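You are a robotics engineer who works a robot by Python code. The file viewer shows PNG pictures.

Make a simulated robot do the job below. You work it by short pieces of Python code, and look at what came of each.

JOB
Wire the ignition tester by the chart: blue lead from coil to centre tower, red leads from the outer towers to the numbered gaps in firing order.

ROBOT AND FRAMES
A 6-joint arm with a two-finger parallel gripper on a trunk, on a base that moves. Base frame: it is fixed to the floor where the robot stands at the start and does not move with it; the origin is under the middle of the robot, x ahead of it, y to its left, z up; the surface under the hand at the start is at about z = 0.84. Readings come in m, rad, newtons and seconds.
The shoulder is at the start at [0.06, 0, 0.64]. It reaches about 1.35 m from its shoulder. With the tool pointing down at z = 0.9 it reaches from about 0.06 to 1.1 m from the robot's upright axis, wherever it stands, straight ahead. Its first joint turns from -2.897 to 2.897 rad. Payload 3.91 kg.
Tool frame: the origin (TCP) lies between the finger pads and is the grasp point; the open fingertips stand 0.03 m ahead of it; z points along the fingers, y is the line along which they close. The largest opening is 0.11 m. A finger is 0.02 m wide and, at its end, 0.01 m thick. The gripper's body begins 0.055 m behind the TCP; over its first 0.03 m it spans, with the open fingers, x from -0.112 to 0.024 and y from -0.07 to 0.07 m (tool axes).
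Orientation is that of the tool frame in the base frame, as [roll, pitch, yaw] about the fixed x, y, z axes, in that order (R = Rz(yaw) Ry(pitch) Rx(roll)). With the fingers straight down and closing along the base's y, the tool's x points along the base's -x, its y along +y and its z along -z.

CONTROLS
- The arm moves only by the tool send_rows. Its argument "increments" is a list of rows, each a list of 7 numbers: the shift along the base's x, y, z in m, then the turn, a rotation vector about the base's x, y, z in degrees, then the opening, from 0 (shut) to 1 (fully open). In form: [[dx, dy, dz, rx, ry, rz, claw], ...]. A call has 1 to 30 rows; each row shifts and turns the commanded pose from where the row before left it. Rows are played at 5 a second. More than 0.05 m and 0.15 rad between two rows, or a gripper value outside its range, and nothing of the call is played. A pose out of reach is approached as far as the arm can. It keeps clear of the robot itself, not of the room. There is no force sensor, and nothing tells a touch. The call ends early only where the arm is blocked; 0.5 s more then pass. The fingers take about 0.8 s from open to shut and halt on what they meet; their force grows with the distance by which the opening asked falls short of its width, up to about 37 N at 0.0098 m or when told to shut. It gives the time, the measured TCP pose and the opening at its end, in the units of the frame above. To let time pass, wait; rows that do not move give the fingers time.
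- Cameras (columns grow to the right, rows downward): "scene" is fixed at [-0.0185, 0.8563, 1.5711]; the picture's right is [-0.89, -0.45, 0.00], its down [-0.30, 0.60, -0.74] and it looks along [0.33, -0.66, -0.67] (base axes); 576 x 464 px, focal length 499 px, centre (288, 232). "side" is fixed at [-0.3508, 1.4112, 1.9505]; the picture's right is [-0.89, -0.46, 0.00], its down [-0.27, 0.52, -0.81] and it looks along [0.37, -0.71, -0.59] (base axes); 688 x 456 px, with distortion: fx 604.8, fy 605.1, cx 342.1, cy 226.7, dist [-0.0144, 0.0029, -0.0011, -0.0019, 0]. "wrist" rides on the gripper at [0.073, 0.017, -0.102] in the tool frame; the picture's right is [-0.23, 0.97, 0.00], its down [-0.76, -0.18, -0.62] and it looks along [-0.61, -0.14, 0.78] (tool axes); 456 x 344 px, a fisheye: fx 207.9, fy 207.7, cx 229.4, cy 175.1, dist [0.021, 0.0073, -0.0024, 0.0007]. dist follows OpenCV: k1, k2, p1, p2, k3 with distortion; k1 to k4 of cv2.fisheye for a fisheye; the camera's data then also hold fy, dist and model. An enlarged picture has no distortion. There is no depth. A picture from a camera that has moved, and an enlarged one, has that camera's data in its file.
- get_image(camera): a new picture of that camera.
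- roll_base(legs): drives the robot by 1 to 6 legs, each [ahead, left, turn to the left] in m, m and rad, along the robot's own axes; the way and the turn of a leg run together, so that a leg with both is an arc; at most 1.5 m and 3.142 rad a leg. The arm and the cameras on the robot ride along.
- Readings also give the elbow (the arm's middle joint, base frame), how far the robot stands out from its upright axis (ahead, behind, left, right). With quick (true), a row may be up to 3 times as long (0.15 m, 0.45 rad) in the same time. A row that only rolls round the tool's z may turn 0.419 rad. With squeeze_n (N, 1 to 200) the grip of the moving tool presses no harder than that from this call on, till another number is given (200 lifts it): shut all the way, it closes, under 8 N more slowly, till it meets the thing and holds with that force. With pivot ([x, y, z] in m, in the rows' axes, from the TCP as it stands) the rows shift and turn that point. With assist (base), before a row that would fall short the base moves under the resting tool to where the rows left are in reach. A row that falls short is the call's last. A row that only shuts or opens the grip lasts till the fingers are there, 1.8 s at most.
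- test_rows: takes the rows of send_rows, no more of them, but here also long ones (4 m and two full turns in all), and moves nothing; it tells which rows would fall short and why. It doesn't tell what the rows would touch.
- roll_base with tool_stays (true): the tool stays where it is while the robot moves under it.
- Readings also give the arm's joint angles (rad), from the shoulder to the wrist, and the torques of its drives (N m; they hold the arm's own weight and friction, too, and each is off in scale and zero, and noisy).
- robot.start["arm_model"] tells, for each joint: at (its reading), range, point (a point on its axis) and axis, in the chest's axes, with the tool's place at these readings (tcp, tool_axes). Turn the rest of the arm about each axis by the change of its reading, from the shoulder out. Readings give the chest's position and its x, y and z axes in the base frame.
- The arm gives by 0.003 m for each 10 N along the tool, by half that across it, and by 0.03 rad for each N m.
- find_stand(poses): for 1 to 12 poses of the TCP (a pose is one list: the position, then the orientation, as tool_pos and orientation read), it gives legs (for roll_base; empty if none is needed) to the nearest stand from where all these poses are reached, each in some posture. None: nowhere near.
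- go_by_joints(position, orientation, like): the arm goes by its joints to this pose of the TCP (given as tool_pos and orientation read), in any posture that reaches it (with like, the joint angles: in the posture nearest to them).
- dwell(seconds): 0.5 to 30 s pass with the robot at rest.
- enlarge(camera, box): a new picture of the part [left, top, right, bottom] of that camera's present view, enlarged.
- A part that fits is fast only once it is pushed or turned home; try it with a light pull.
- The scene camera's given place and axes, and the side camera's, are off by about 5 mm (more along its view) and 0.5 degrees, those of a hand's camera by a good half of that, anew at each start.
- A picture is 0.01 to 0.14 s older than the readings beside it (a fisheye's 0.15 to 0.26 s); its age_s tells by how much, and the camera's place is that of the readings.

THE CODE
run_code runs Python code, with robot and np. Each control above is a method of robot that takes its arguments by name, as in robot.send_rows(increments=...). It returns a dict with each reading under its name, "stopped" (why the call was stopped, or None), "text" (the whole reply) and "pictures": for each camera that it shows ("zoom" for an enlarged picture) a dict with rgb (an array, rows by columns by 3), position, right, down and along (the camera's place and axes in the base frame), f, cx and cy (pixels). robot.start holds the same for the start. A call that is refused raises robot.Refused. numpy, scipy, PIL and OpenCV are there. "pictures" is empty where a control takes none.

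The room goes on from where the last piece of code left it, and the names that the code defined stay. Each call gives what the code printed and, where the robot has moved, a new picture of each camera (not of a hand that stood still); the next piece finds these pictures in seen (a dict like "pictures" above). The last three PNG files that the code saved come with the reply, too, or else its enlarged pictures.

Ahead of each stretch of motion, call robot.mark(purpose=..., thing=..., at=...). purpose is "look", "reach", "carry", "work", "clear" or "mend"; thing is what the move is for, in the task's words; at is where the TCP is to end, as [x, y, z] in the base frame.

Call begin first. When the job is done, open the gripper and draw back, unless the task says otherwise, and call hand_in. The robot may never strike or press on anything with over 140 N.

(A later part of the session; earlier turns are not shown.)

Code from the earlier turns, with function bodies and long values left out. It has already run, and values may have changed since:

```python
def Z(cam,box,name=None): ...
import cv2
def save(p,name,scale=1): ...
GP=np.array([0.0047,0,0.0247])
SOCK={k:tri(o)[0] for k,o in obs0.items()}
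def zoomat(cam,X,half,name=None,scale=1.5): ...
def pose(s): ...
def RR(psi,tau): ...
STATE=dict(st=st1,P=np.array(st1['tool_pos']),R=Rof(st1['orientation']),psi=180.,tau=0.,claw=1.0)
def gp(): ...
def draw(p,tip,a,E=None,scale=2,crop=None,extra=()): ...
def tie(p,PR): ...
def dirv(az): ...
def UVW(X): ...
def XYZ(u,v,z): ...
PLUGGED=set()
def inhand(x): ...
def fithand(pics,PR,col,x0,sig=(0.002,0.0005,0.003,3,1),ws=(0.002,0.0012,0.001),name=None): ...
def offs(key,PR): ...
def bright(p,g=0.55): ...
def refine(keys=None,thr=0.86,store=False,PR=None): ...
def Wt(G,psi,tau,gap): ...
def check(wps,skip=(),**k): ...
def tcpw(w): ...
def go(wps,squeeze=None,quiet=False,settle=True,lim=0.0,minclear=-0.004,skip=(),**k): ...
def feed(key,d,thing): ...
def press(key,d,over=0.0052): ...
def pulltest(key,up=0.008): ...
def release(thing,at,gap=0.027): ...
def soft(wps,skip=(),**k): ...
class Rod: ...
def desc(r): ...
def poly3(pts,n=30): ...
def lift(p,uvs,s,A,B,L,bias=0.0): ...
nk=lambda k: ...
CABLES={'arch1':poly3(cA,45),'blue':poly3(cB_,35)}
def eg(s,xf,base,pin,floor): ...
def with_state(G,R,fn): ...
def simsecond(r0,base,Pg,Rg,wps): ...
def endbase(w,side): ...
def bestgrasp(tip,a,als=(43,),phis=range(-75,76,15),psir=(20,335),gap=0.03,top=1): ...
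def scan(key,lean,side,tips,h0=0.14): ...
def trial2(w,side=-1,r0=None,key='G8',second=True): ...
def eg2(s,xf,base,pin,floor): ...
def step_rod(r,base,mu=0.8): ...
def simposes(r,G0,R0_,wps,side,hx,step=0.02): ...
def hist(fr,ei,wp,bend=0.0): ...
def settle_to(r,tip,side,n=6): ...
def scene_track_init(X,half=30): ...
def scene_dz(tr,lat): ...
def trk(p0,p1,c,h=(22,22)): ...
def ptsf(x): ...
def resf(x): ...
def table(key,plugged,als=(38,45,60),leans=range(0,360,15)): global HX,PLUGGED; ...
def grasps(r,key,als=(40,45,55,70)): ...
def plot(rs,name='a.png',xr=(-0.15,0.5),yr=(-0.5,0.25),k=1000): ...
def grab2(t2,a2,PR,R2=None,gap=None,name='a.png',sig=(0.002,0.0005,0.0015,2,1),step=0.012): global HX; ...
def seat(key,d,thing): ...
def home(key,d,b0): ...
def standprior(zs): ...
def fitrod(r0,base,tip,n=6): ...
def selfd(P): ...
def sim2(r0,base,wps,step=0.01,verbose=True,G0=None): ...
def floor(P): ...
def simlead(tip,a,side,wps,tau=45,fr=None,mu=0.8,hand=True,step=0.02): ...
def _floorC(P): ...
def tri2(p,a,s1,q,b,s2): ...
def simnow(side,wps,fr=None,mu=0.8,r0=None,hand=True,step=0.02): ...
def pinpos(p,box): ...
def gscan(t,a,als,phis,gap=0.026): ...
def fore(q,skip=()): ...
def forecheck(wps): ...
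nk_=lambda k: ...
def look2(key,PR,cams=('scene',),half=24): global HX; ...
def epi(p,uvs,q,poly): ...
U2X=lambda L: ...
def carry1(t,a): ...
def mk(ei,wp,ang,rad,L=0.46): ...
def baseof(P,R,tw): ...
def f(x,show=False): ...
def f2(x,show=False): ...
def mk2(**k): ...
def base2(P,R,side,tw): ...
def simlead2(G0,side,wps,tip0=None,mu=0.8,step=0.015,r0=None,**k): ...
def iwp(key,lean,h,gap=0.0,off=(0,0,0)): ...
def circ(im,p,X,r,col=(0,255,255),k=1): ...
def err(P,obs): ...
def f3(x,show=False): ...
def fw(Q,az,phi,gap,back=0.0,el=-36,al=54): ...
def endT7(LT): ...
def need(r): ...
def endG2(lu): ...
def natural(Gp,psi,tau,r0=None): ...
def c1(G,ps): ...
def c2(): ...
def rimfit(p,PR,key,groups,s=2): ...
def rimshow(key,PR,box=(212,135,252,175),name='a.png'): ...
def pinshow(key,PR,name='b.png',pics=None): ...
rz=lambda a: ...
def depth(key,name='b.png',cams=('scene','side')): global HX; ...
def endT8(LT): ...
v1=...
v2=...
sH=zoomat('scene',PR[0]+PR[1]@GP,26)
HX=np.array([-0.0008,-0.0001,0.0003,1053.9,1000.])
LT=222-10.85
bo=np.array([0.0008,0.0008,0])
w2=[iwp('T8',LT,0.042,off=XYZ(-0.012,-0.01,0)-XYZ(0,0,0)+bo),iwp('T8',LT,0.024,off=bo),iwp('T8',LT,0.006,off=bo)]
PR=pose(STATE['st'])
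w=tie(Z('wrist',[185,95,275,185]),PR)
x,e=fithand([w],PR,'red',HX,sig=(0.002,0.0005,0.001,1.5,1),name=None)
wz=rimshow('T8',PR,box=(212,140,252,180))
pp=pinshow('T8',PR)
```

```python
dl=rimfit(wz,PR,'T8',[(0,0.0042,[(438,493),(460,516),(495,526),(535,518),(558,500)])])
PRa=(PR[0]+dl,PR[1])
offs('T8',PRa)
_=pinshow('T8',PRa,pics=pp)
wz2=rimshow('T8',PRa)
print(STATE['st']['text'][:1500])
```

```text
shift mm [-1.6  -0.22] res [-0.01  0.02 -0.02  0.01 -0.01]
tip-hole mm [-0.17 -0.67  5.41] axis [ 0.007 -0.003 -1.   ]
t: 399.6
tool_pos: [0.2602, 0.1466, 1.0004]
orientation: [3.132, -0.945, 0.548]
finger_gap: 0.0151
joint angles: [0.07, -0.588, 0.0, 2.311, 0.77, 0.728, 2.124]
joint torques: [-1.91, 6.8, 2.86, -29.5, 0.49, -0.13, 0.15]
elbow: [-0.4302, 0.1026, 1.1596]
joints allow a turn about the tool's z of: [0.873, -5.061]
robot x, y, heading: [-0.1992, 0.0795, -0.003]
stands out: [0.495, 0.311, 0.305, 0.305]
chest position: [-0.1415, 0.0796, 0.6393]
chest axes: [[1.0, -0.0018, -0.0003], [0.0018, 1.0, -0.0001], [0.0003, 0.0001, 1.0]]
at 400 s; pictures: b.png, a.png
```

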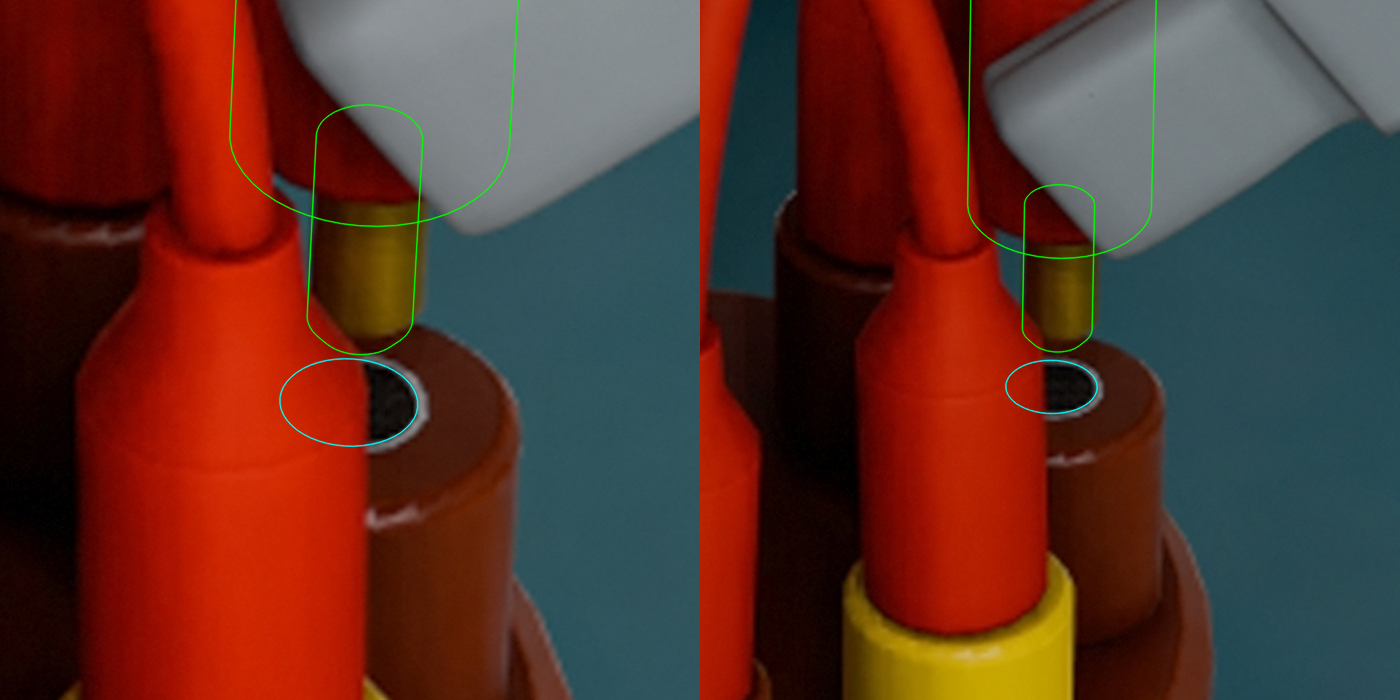

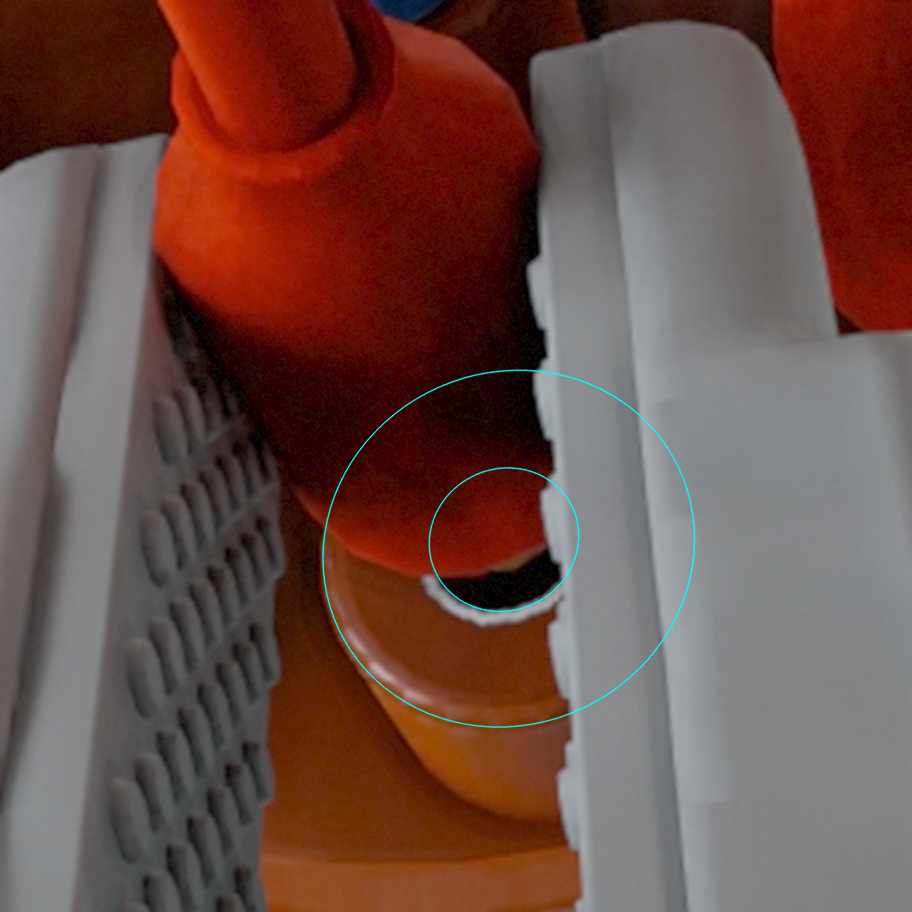

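```python
print(SOCK['T8'])
PRb=(PR[0]+[0,0,0.0013],PR[1])
wzb=tie(wz,PRb)
dl=rimfit(wzb,PRb,'T8',[(0,0.0042,[(438,493),(460,516),(495,526),(535,518),(558,500)])])
PRa=(PRb[0]+dl,PR[1])
offs('T8',PRa)
_=pinshow('T8',PRa,pics=pp)
w=tie(Z('wrist',[185,95,275,185]),PRa)
t,a=inhand(HX); T,A=PRa[0]+PRa[1]@t,PRa[1]@a
save(draw(bright(w),T,A,extra=[(SOCK['T8']-[0,0,.0012],0.0105),(SOCK['T8'],0.0046)]),'a.png')
```

```text
[0.2778 0.1583 0.9505]
shift mm [-1.91 -0.57] res [-0.    0.02 -0.03  0.01 -0.  ]
tip-hole mm [-0.48 -1.02  6.71] axis [ 0.007 -0.003 -1.   ]
at 400 s; pictures: b.png, a.png
```

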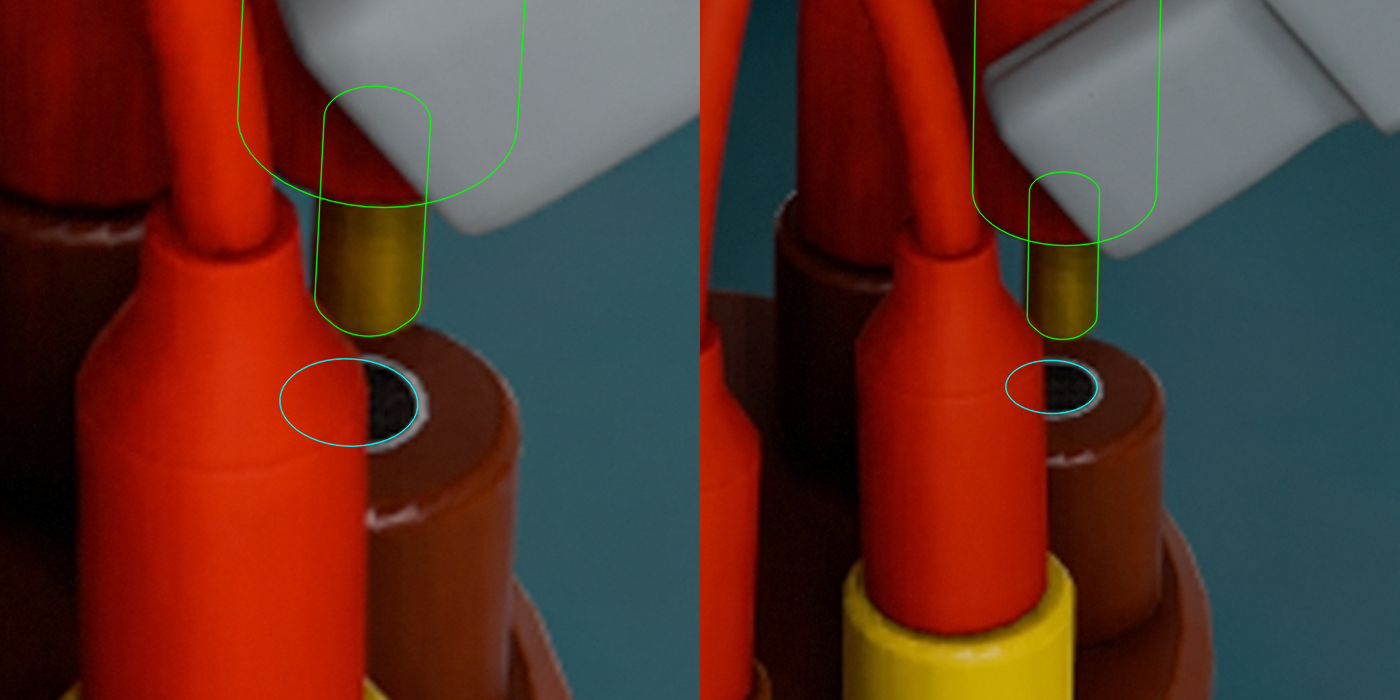

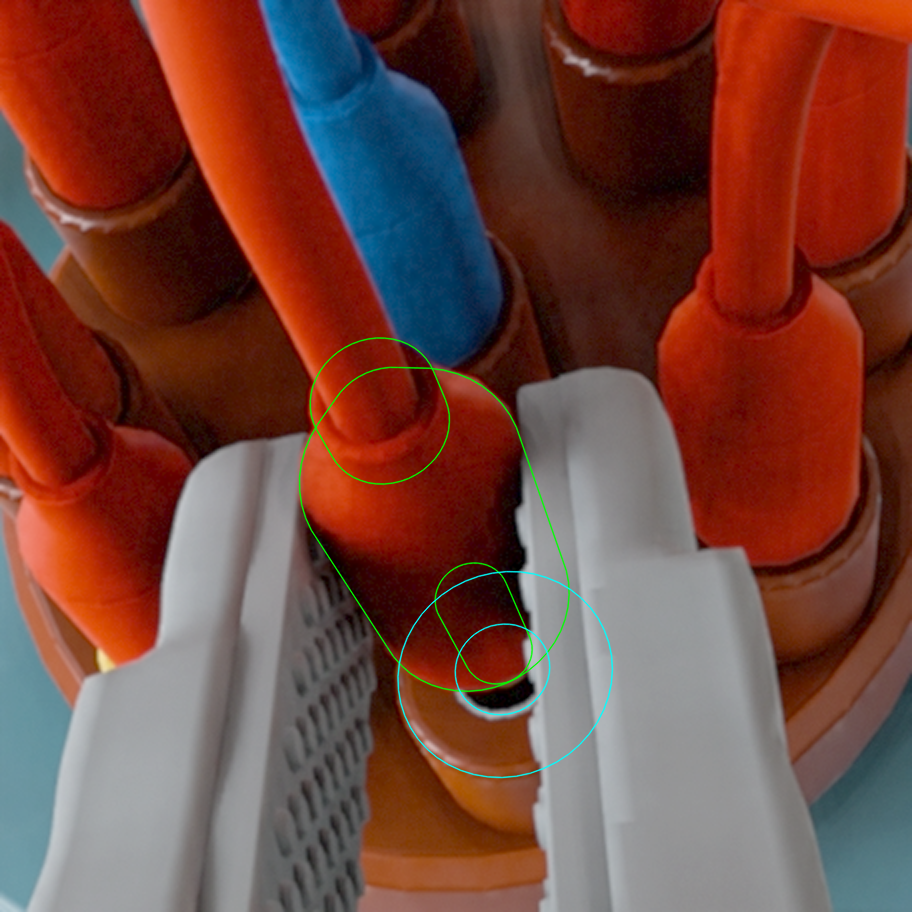

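```python
d=offs('T8',PRa)
DLT=PRa[0]-PR[0]
d1=feed('T8',d,'red lead')
print('with picture correction',(d1+DLT)*1000)
print(STATE['st']['text'][:400])
PR=pose(STATE['st']); _=pinshow('T8',(PR[0]+DLT,PR[1]))
```

```text
tip-hole mm [-0.48 -1.02  6.71] axis [ 0.007 -0.003 -1.   ]
t 401.0 gp [0.2802 0.1586 0.98  ] err mm [-2.1 -3.8  3.4] rot [-0.09 -0.54 -0.3 ] gap 0.0151 tq [-2.47, 8.48, 1.81, -25.22, 0.29, 0.31, 0.01]
holes [] res 0.00 vs reading [ 0. -0.  0.] vs cmd [-2.1 -3.8  3.4] sd [1.09 1.09 1.01]
tip-hole mm [ 1.98 -0.04 -4.32] axis [ 0.009 -0.002 -1.   ]
with picture correction [ 0.0713 -0.6079 -3.0222]
t: 401.0
tool_pos: [0.2606, 0.147, 0.9906]
orientation: [3.131, -0.948, 0.547]
finger_gap: 0.0151
joint angles: [0.063, -0.586, 0.0, 2.332, 0.785, 0.705, 2.103]
joint torques: [-2.47, 8.48, 1.81, -25.22, 0.29, 0.31, 0.01]
elbow: [-0.4302, 0.0965, 1.158]
joints allow a turn about the tool's z of: [0.873, -5.061]
robot x, y, heading: [-0.1992, 0.0795, -0.003]
stands out: [0.495, 0.31, 0.305, 0.305]
at 401 s; pictures: scene, wrist, side, b.png
```

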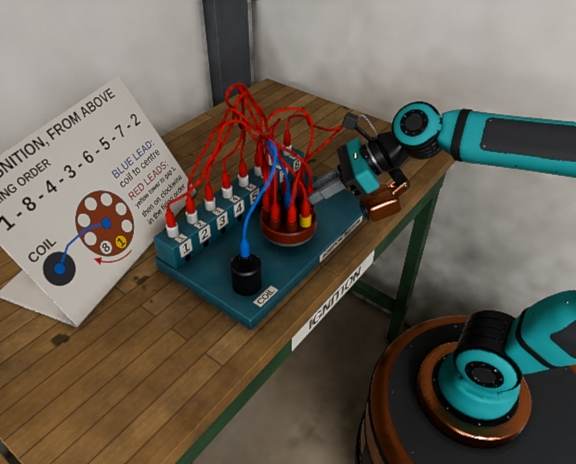

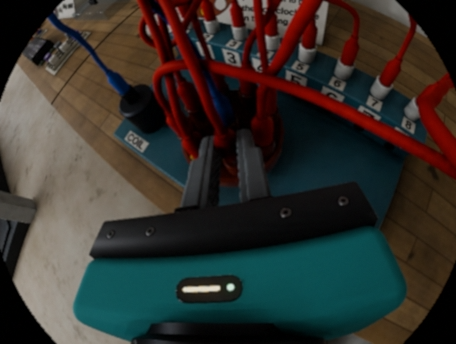

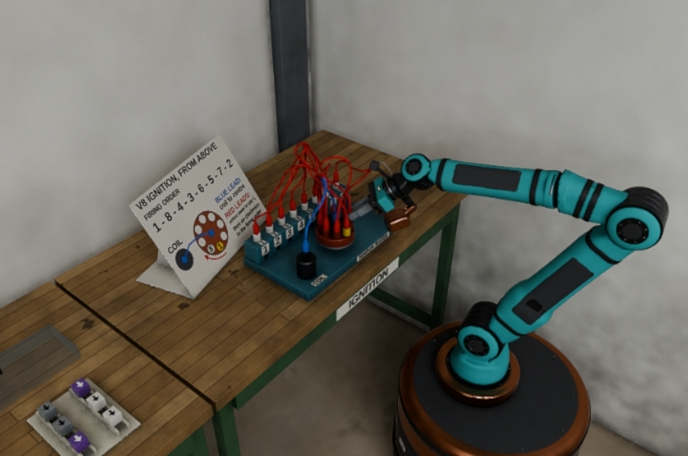

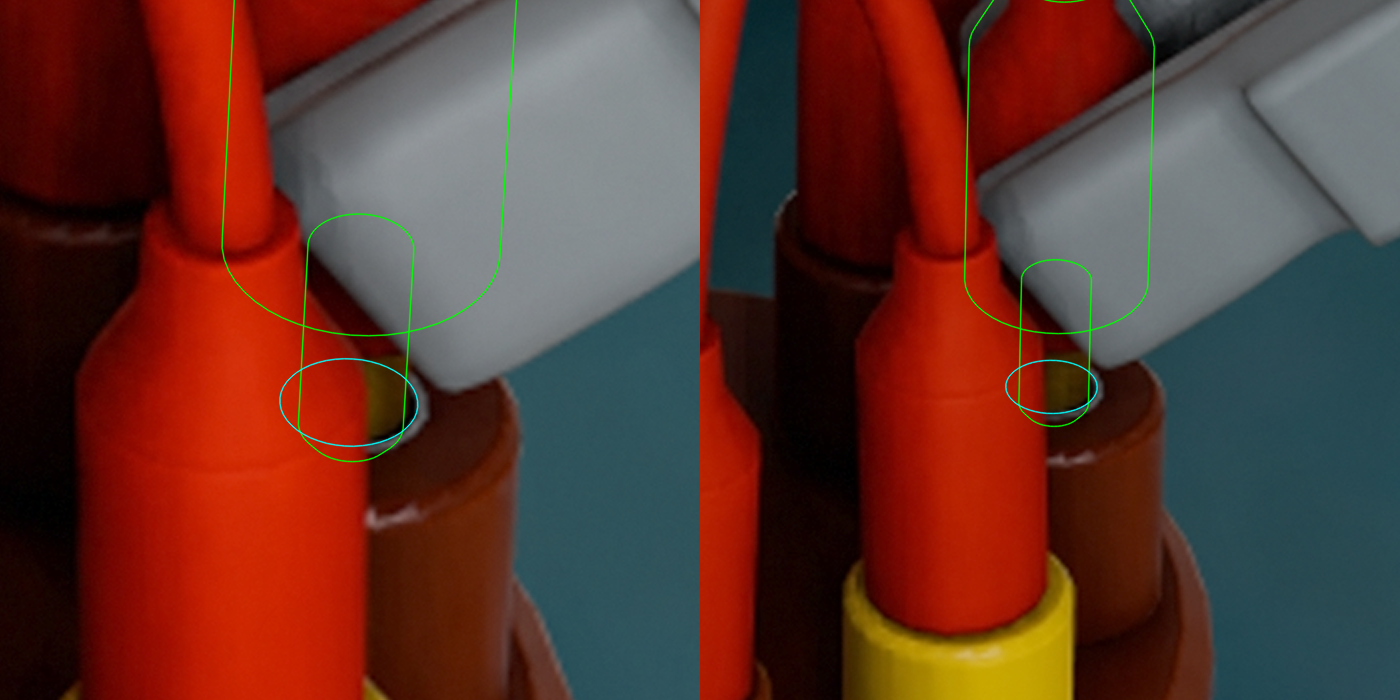

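```python
d2=press('T8',np.array([0,0,-0.0052]),over=0.0045)
print(STATE['st']['text'][:300])
PR=pose(STATE['st']); _=pinshow('T8',(PR[0]+DLT*[1,1,0],PR[1]))
_=depth('T8',name='a.png')
```

```text
t 402.2 gp [0.2796 0.1589 0.9687] err mm [-2.7 -3.5  5.6] rot [ 0.01 -0.89 -0.44] gap 0.0151 tq [-1.48, 11.55, 2.43, -17.03, -0.93, 1.13, -0.01]
holes [] res 0.00 vs reading [-0.  0.  0.] vs cmd [-2.7 -3.5  5.6] sd [1.09 1.09 1.01]
tip-hole mm [  1.57   0.29 -15.59] axis [ 0.015  0.    -1.   ]
t: 402.2
tool_pos: [0.2599, 0.1473, 0.9792]
orientation: [3.128, -0.954, 0.547]
finger_gap: 0.0151
joint angles: [0.066, -0.585, 0.0, 2.353, 0.817, 0.688, 2.066]
joint torques: [-1.48, 11.55, 2.43, -17.03, -0.93, 1.13, -0.01]
elbow: [-0.4288, 0.0966, 1.1584]
joints allow a turn about the tool's z of
[-0.64 -0.11  0.17] [54.3 -0.5] 0.05
tip [  1.4   0.5 -15.5] [ 0.006  0.004 -1.   ]
at 402 s; pictures: scene, wrist, side, b.png, a.png
```

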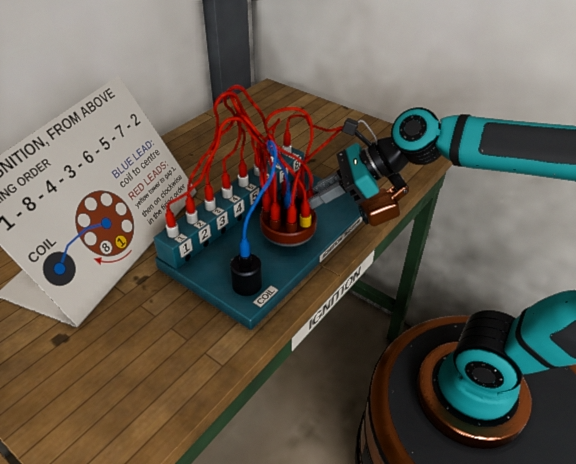

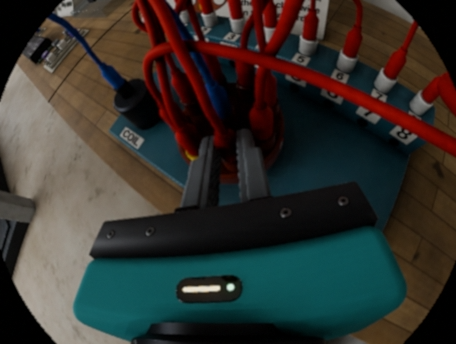

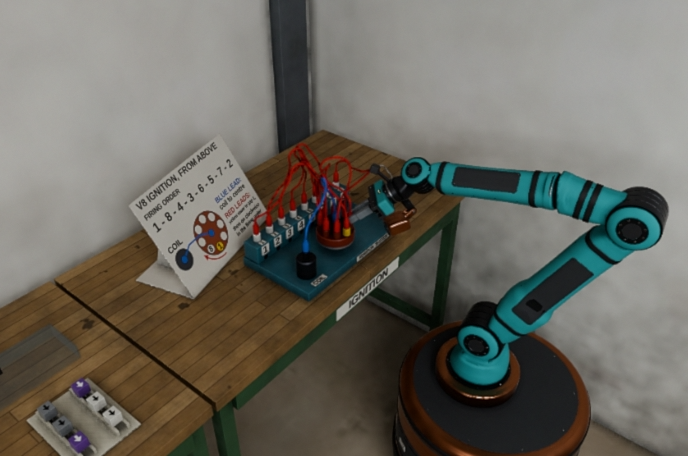

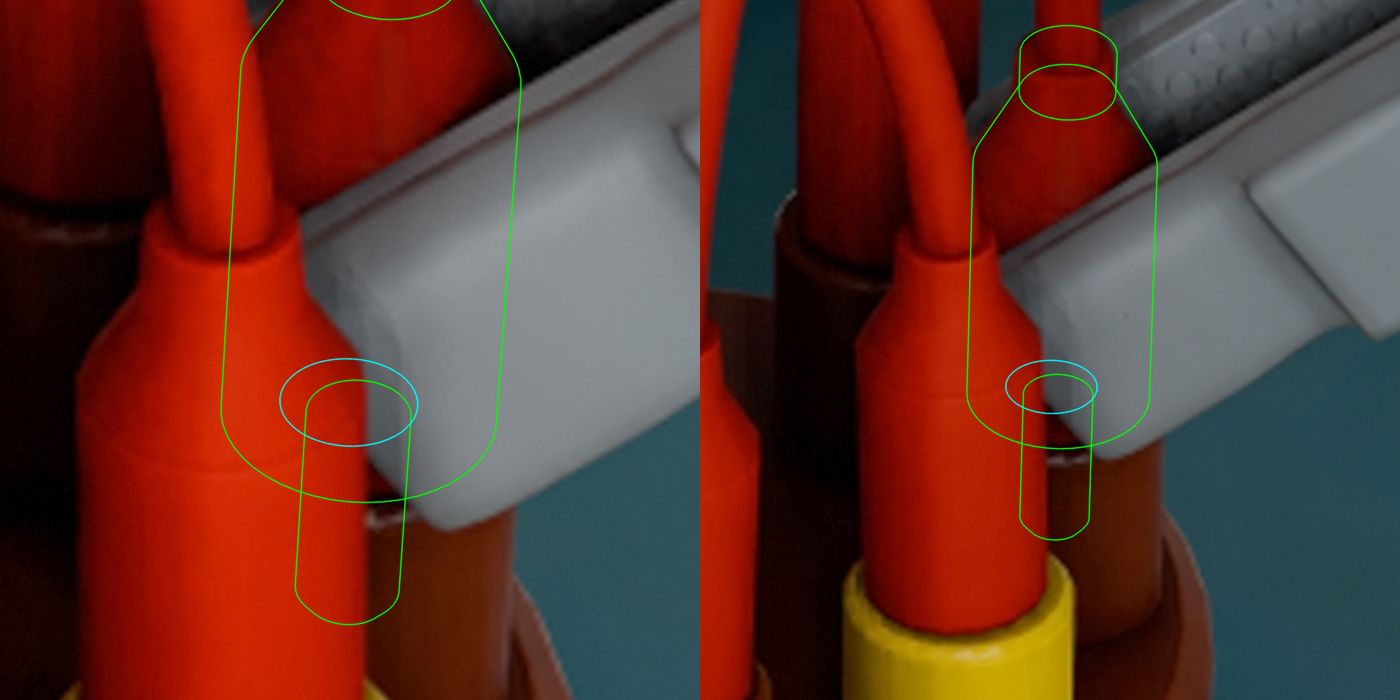

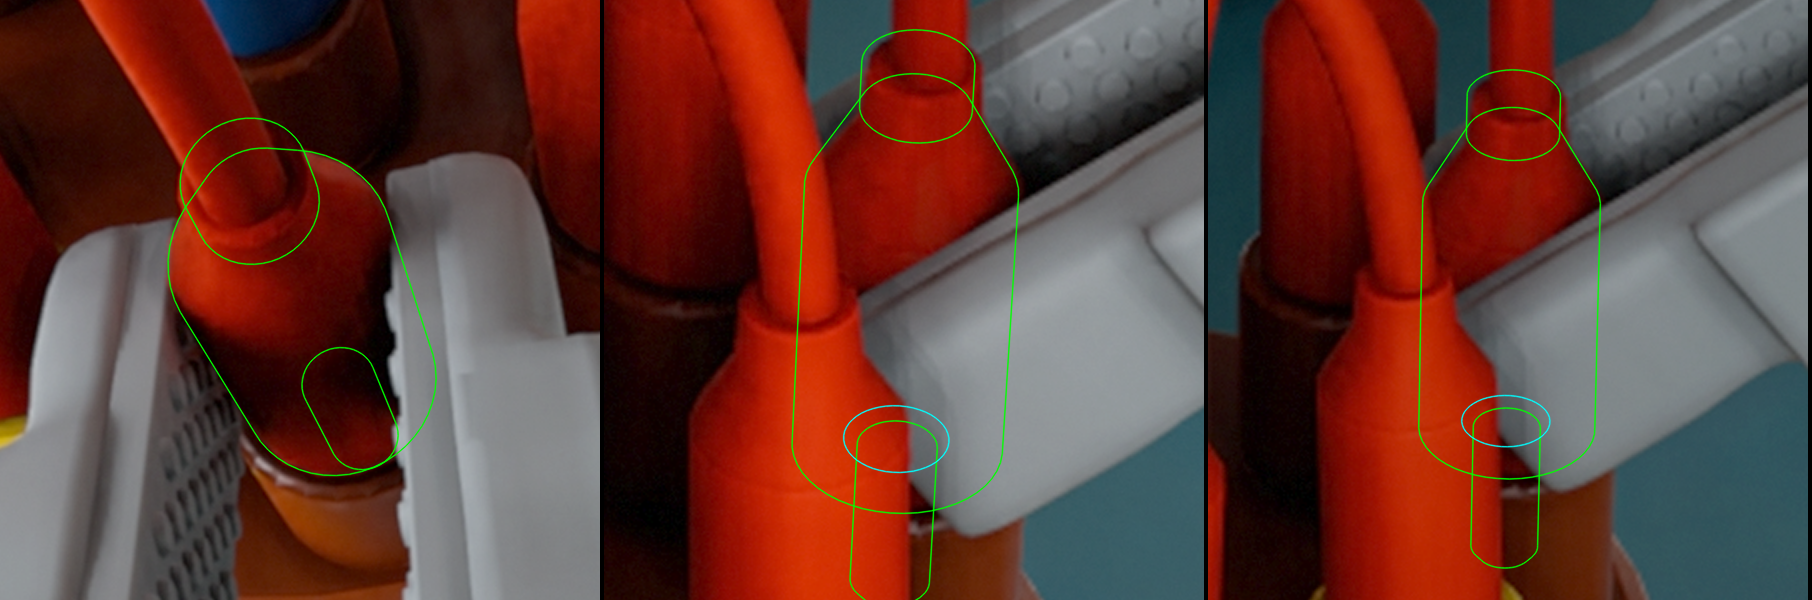

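```python
w0=Z('wrist',[185,95,275,185]); s0=zoomat('scene',SOCK['T8']+[0,0,0.016],23)
d3=pulltest('T8',0.008)
print(STATE['st']['text'][:300])
w1=Z('wrist',[185,95,275,185]); s1=zoomat('scene',SOCK['T8']+[0,0,0.016],23)
def im_(p,g=.7):
    b=bright(p,g); b=b['rgb'] if isinstance(b,dict) else b
    return cv2.resize(b,(600,600),interpolation=cv2.INTER_CUBIC)
save(np.vstack([np.hstack([im_(w0),im_(w1)]),np.hstack([im_(s0),im_(s1)])]),'a.png')
```

```text
t 403.1 gp [0.2796 0.1599 0.9678] err mm [-2.7 -2.6 -3.3] rot [-0.33  0.25 -0.02] gap 0.0151 tq [-1.46, 4.8, 2.95, -39.07, 1.81, -1.65, 0.11]
holes [] res 0.00 vs reading [ 0. -0.  0.] vs cmd [-2.7 -2.6 -3.3] sd [1.1  1.09 1.01]
tip-hole mm [  0.71   1.28 -16.4 ] axis [-0.014 -0.002 -1.   ]
t: 403.1
tool_pos: [0.2602, 0.1482, 0.9787]
orientation: [3.137, -0.934, 0.547]
finger_gap: 0.0151
joint angles: [0.063, -0.581, 0.0, 2.344, 0.785, 0.702, 2.098]
joint torques: [-1.46, 4.8, 2.95, -39.07, 1.81, -1.65, 0.11]
elbow: [-0.4283, 0.0975, 1.1605]
joints allow a turn about the tool's z of: [
at 403 s; pictures: scene, wrist, side, a.png
```

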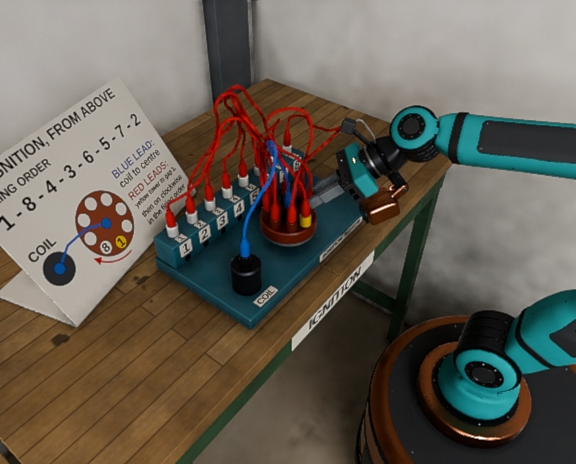

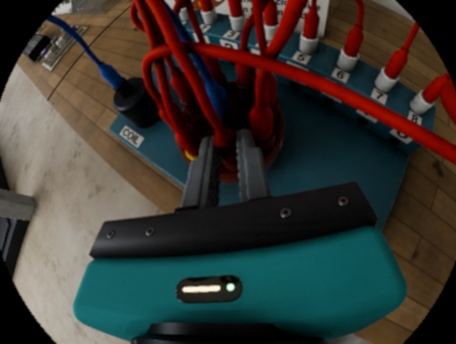

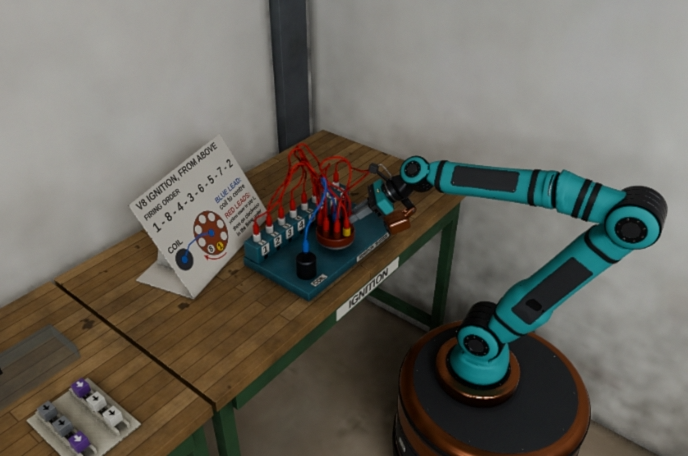

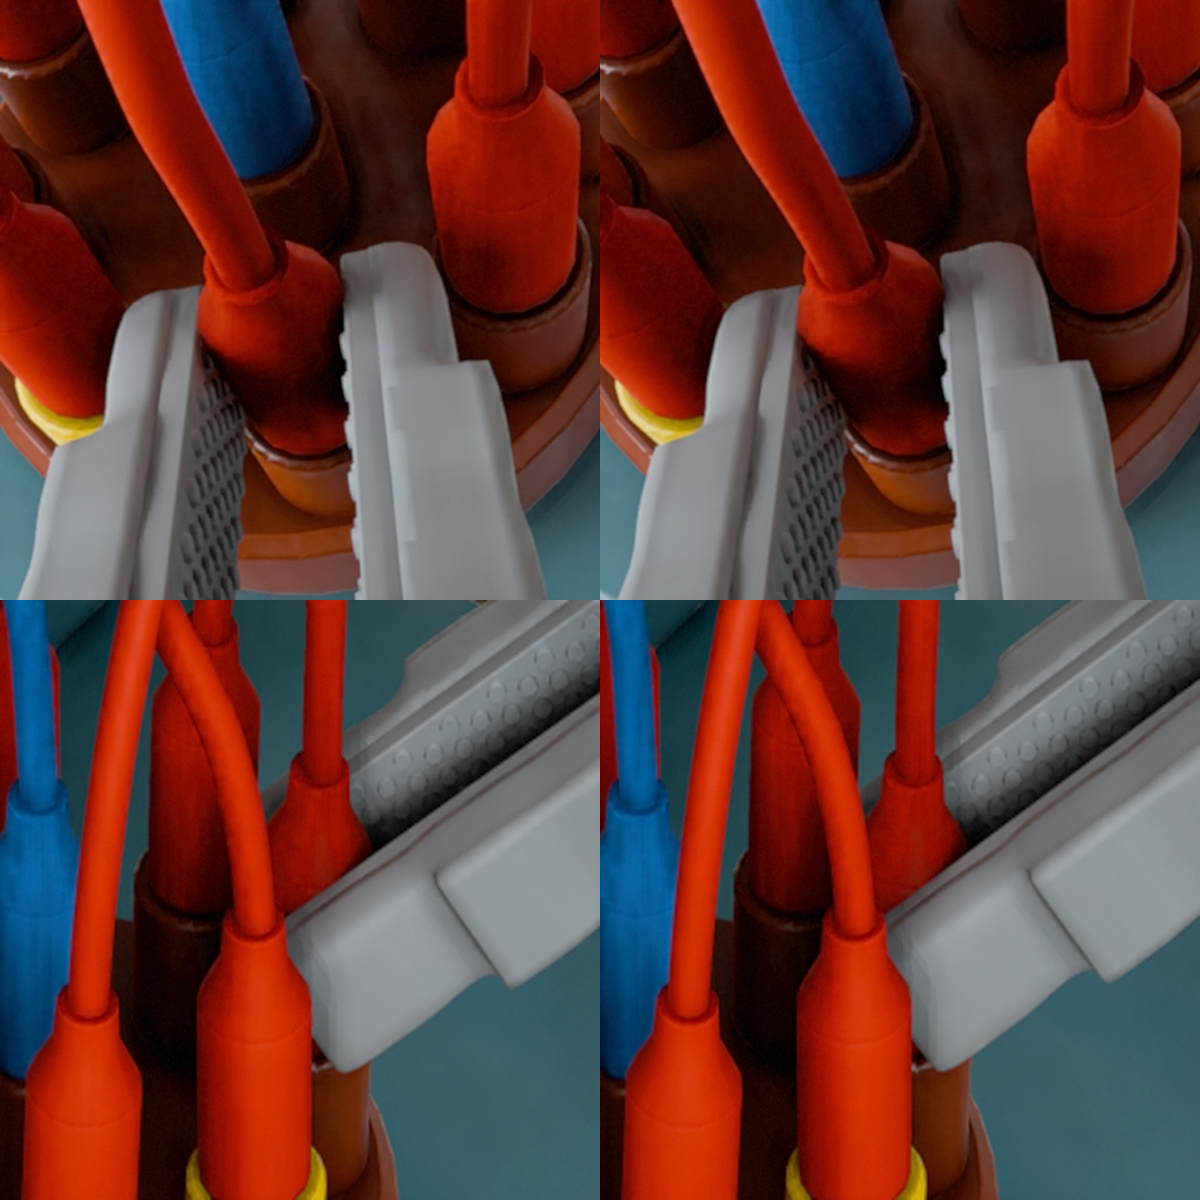

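```python
PLUGGED.add('T8')
a=Z('scene',[250,70,420,240]); b=Z('side',[280,120,420,260]); c=Z('wrist',[60,0,456,260])
def g_(p,g=.8,k=2):
    b=bright(p,g); b=b['rgb'] if isinstance(b,dict) else b
    return cv2.resize(b,None,fx=k,fy=k,interpolation=cv2.INTER_CUBIC)
save(g_(a),'a.png'); save(g_(b),'b.png'); save(g_(c),'c.png')
```

```text
at 403 s; pictures: a.png, b.png, c.png
```

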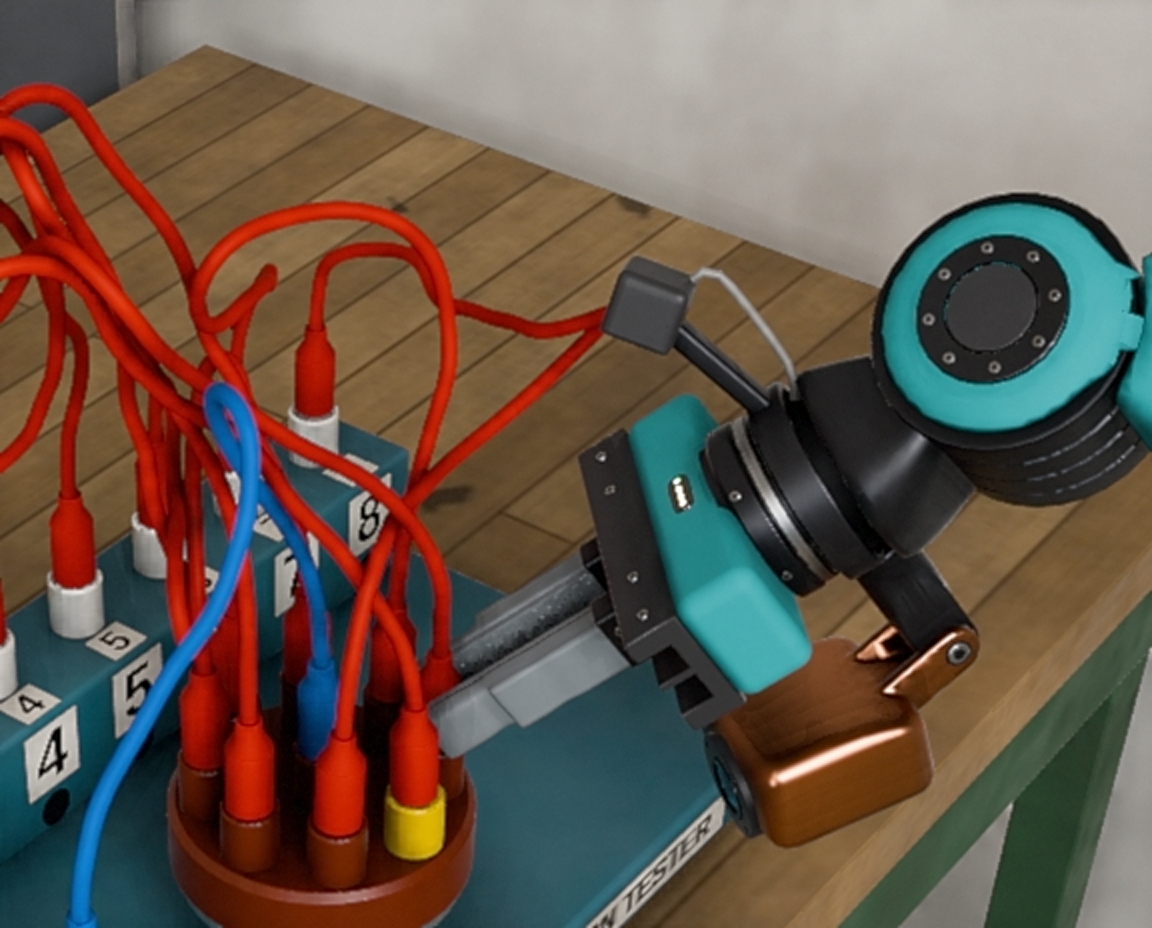

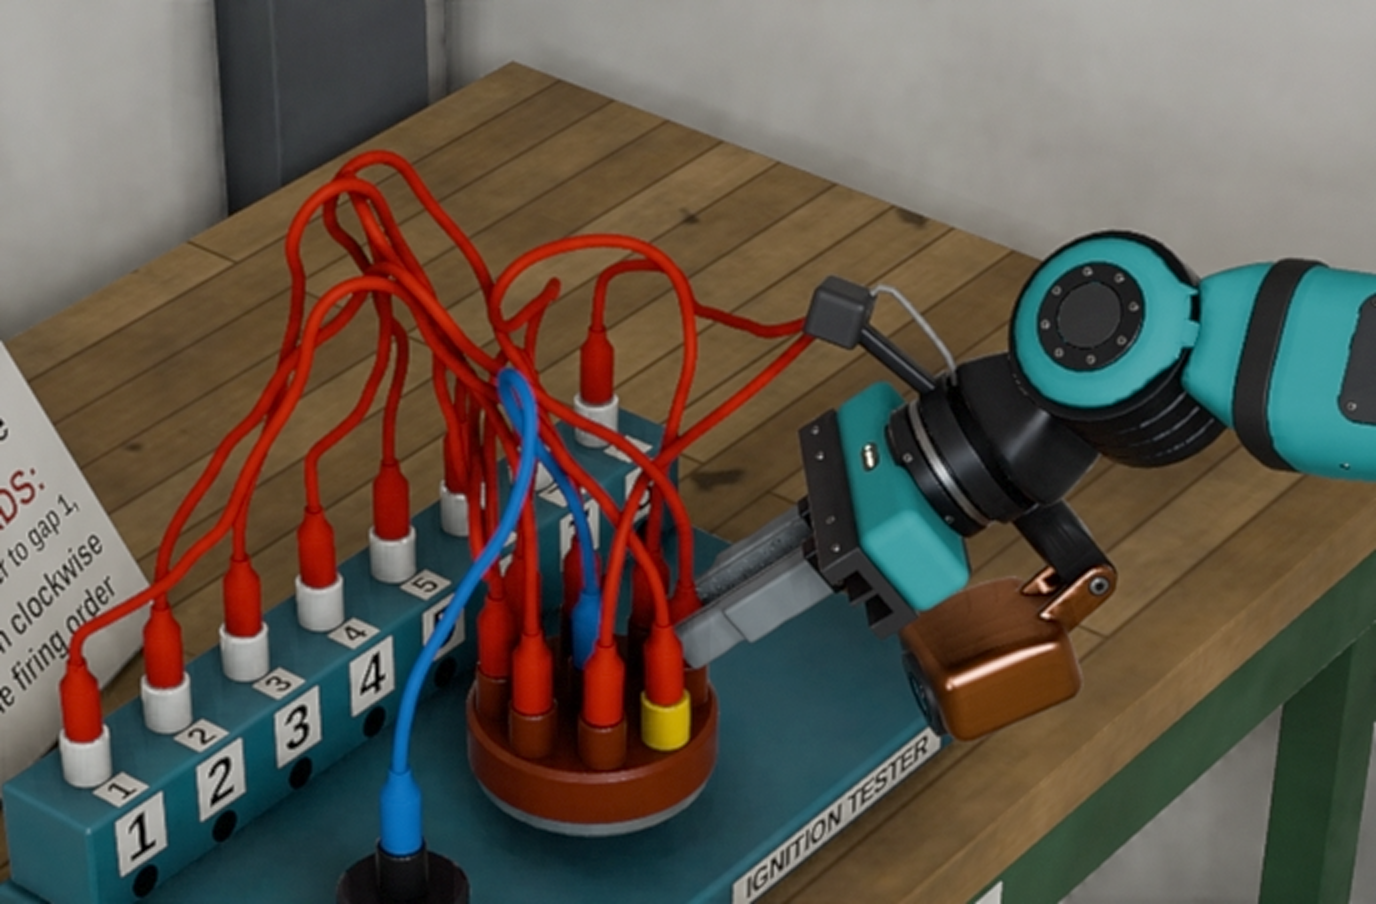

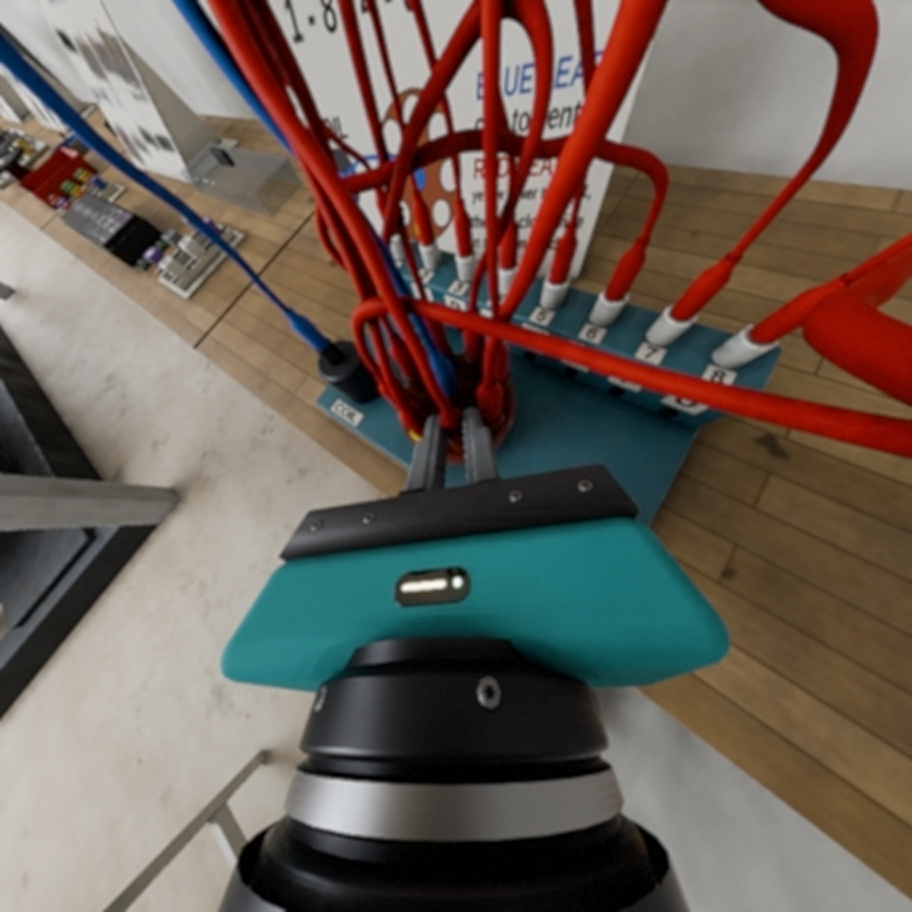

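```python
G0=gp(); print(G0,UVW(G0),STATE['R'].round(3),RR(LT-180,-54).round(3))
B1=G0+[0,0,-0.002]+dirv(LT)*0.026+[0,0,0.012]
for end,tau in [(XYZ(-0.15,-0.16,1.17),-30),(XYZ(-0.14,-0.13,1.15),-35)]:
    wps=[(B1,STATE['R'],0.0205),Wt(XYZ(-0.095,-0.082,1.05),LT-180,-47,0.05),Wt(end,LT-180,tau,0.09)]
    check(wps,skip=('T8',)); soft(wps)
```

```text
[0.2823 0.1624 0.9711] [[-0.0254 -0.0241  0.9711]] [[ 0.504  0.517  0.691]
 [ 0.305 -0.856  0.418]
 [ 0.808 -0.    -0.589]] [[ 0.503  0.517  0.692]
 [ 0.304 -0.856  0.418]
 [ 0.809 -0.    -0.588]]
rows 8 qmin [ 0.13 -0.69  1.87  0.44  0.79  2.08] qmax [ 0.47 -0.63  2.34  0.79  1.6   2.22] dq 0.12 ok edge 0.238 maxrow 0.035
   {'finger': (0.0252, 'pT1', 0)}
   cables near: {'T8': (0.024, 'finger', 0)}
rows 7 qmin [ 0.13 -0.69  1.94  0.48  0.79  2.08] qmax [ 0.38 -0.63  2.34  0.79  1.47  2.27] dq 0.12 ok edge 0.238 maxrow 0.035
   {'finger': (0.0254, 'pT1', 0)}
   cables near: {'T8': (0.024, 'finger', 0)}
at 403 s; pictures: none, as the robot has not moved
```

```python
end=XYZ(-0.15,-0.16,1.17)
fin=Wt(end,LT-180,-30,0.09)
release('red lead',tcpw(fin),0.0205)
print(STATE['st']['finger_gap'])
B1=gp()+dirv(LT)*0.026+[0,0,0.010]
B0=gp()+dirv(LT)*0.010+[0,0,0.004]
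wps=[(B0,STATE['R'],0.0205),(B1,STATE['R'],0.0205),Wt(XYZ(-0.095,-0.082,1.04),LT-180,-48,0.05),fin]
go(wps,minclear=None,step=0.024)
print(STATE['st']['text'][:300])
```

```text
0.02
t 407.3 gp [0.1331 0.0486 1.1724] err mm [-1.3 -3.8  2.4] rot [ 0.06 -0.26 -0.14] gap 0.0897 tq [-1.62, 10.79, 1.98, -24.49, 0.72, 0.04, -0.05]
t: 407.3
tool_pos: [0.1189, 0.0401, 1.1914]
orientation: [3.14, -0.528, 0.542]
finger_gap: 0.0897
joint angles: [0.499, -0.627, 0.0, 1.868, 0.45, 1.607, 2.183]
joint torques: [-1.62, 10.79, 1.98, -24.49, 0.72, 0.04, -0.05]
elbow: [-0.4135, 0.2234, 1.149]
joints allow a turn about the tool's z of: [0
at 407 s; pictures: scene, wrist, side
```

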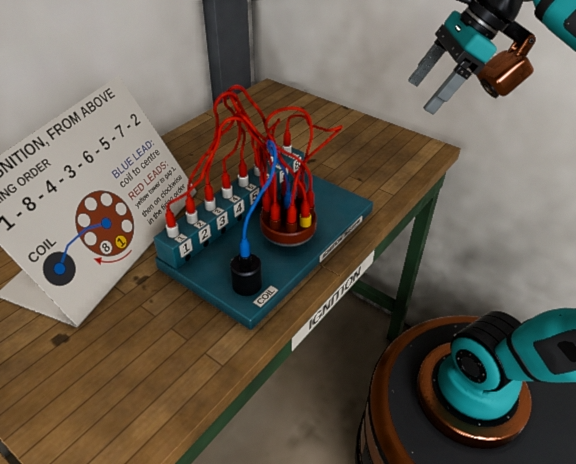

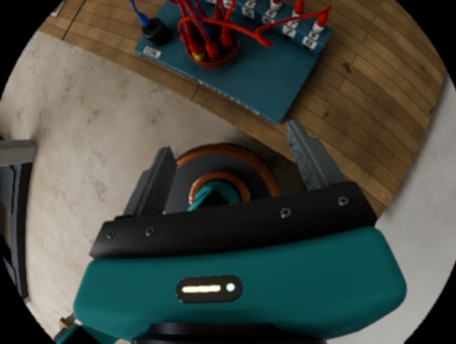

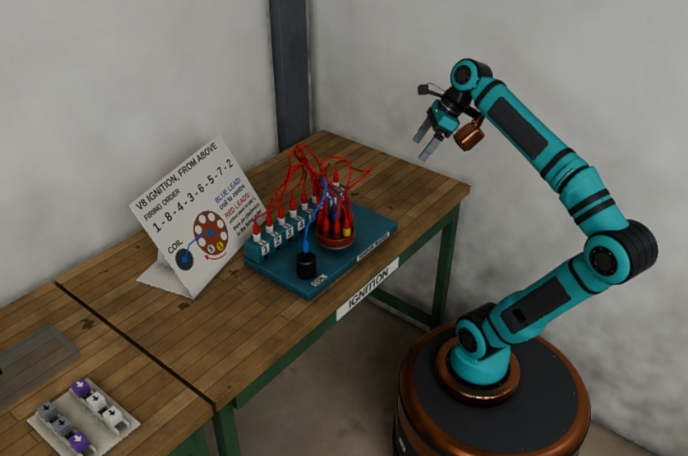

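```python
print(list(SOCK.keys()))
def tile(cam,k,h=23,crop=200):
    p=zoomat(cam,SOCK[k]+[0,0,0.012],h)
    im=draw(bright(p,.7),SOCK[k]-[0,0,0.0142],np.array([0,0,-1.]),crop=crop)
    im=np.ascontiguousarray(cv2.resize(im,(360,360),interpolation=cv2.INTER_AREA)); cv2.putText(im,k,(5,25),0,0.9,(255,255,255),2); return im
Gs=['G%d'%i for i in range(1,9)]; other=[k for k in SOCK if k not in Gs and not k.startswith('T')]
print(other)
T_=[tile('scene',k) for k in Gs+other]
while len(T_)%5: T_.append(np.zeros_like(T_[0]))
save(np.vstack([np.hstack(T_[i:i+5]) for i in range(0,len(T_),5)]),'a.png')
save(g_(zoomat('scene',SOCK['T1']*0+XYZ(0,0,0.96),36),.7,1.3),'b.png')
save(g_(zoomat('wrist',XYZ(0,0,0.96),36),.7,1.3),'c.png')
```

```text
['C', 'coil', 'T1', 'G1', 'T2', 'G2', 'T3', 'G3', 'T4', 'G4', 'T5', 'G5', 'T6', 'G6', 'T7', 'G7', 'T8', 'G8']
['C', 'coil']
at 407 s; pictures: a.png, b.png, c.png
```

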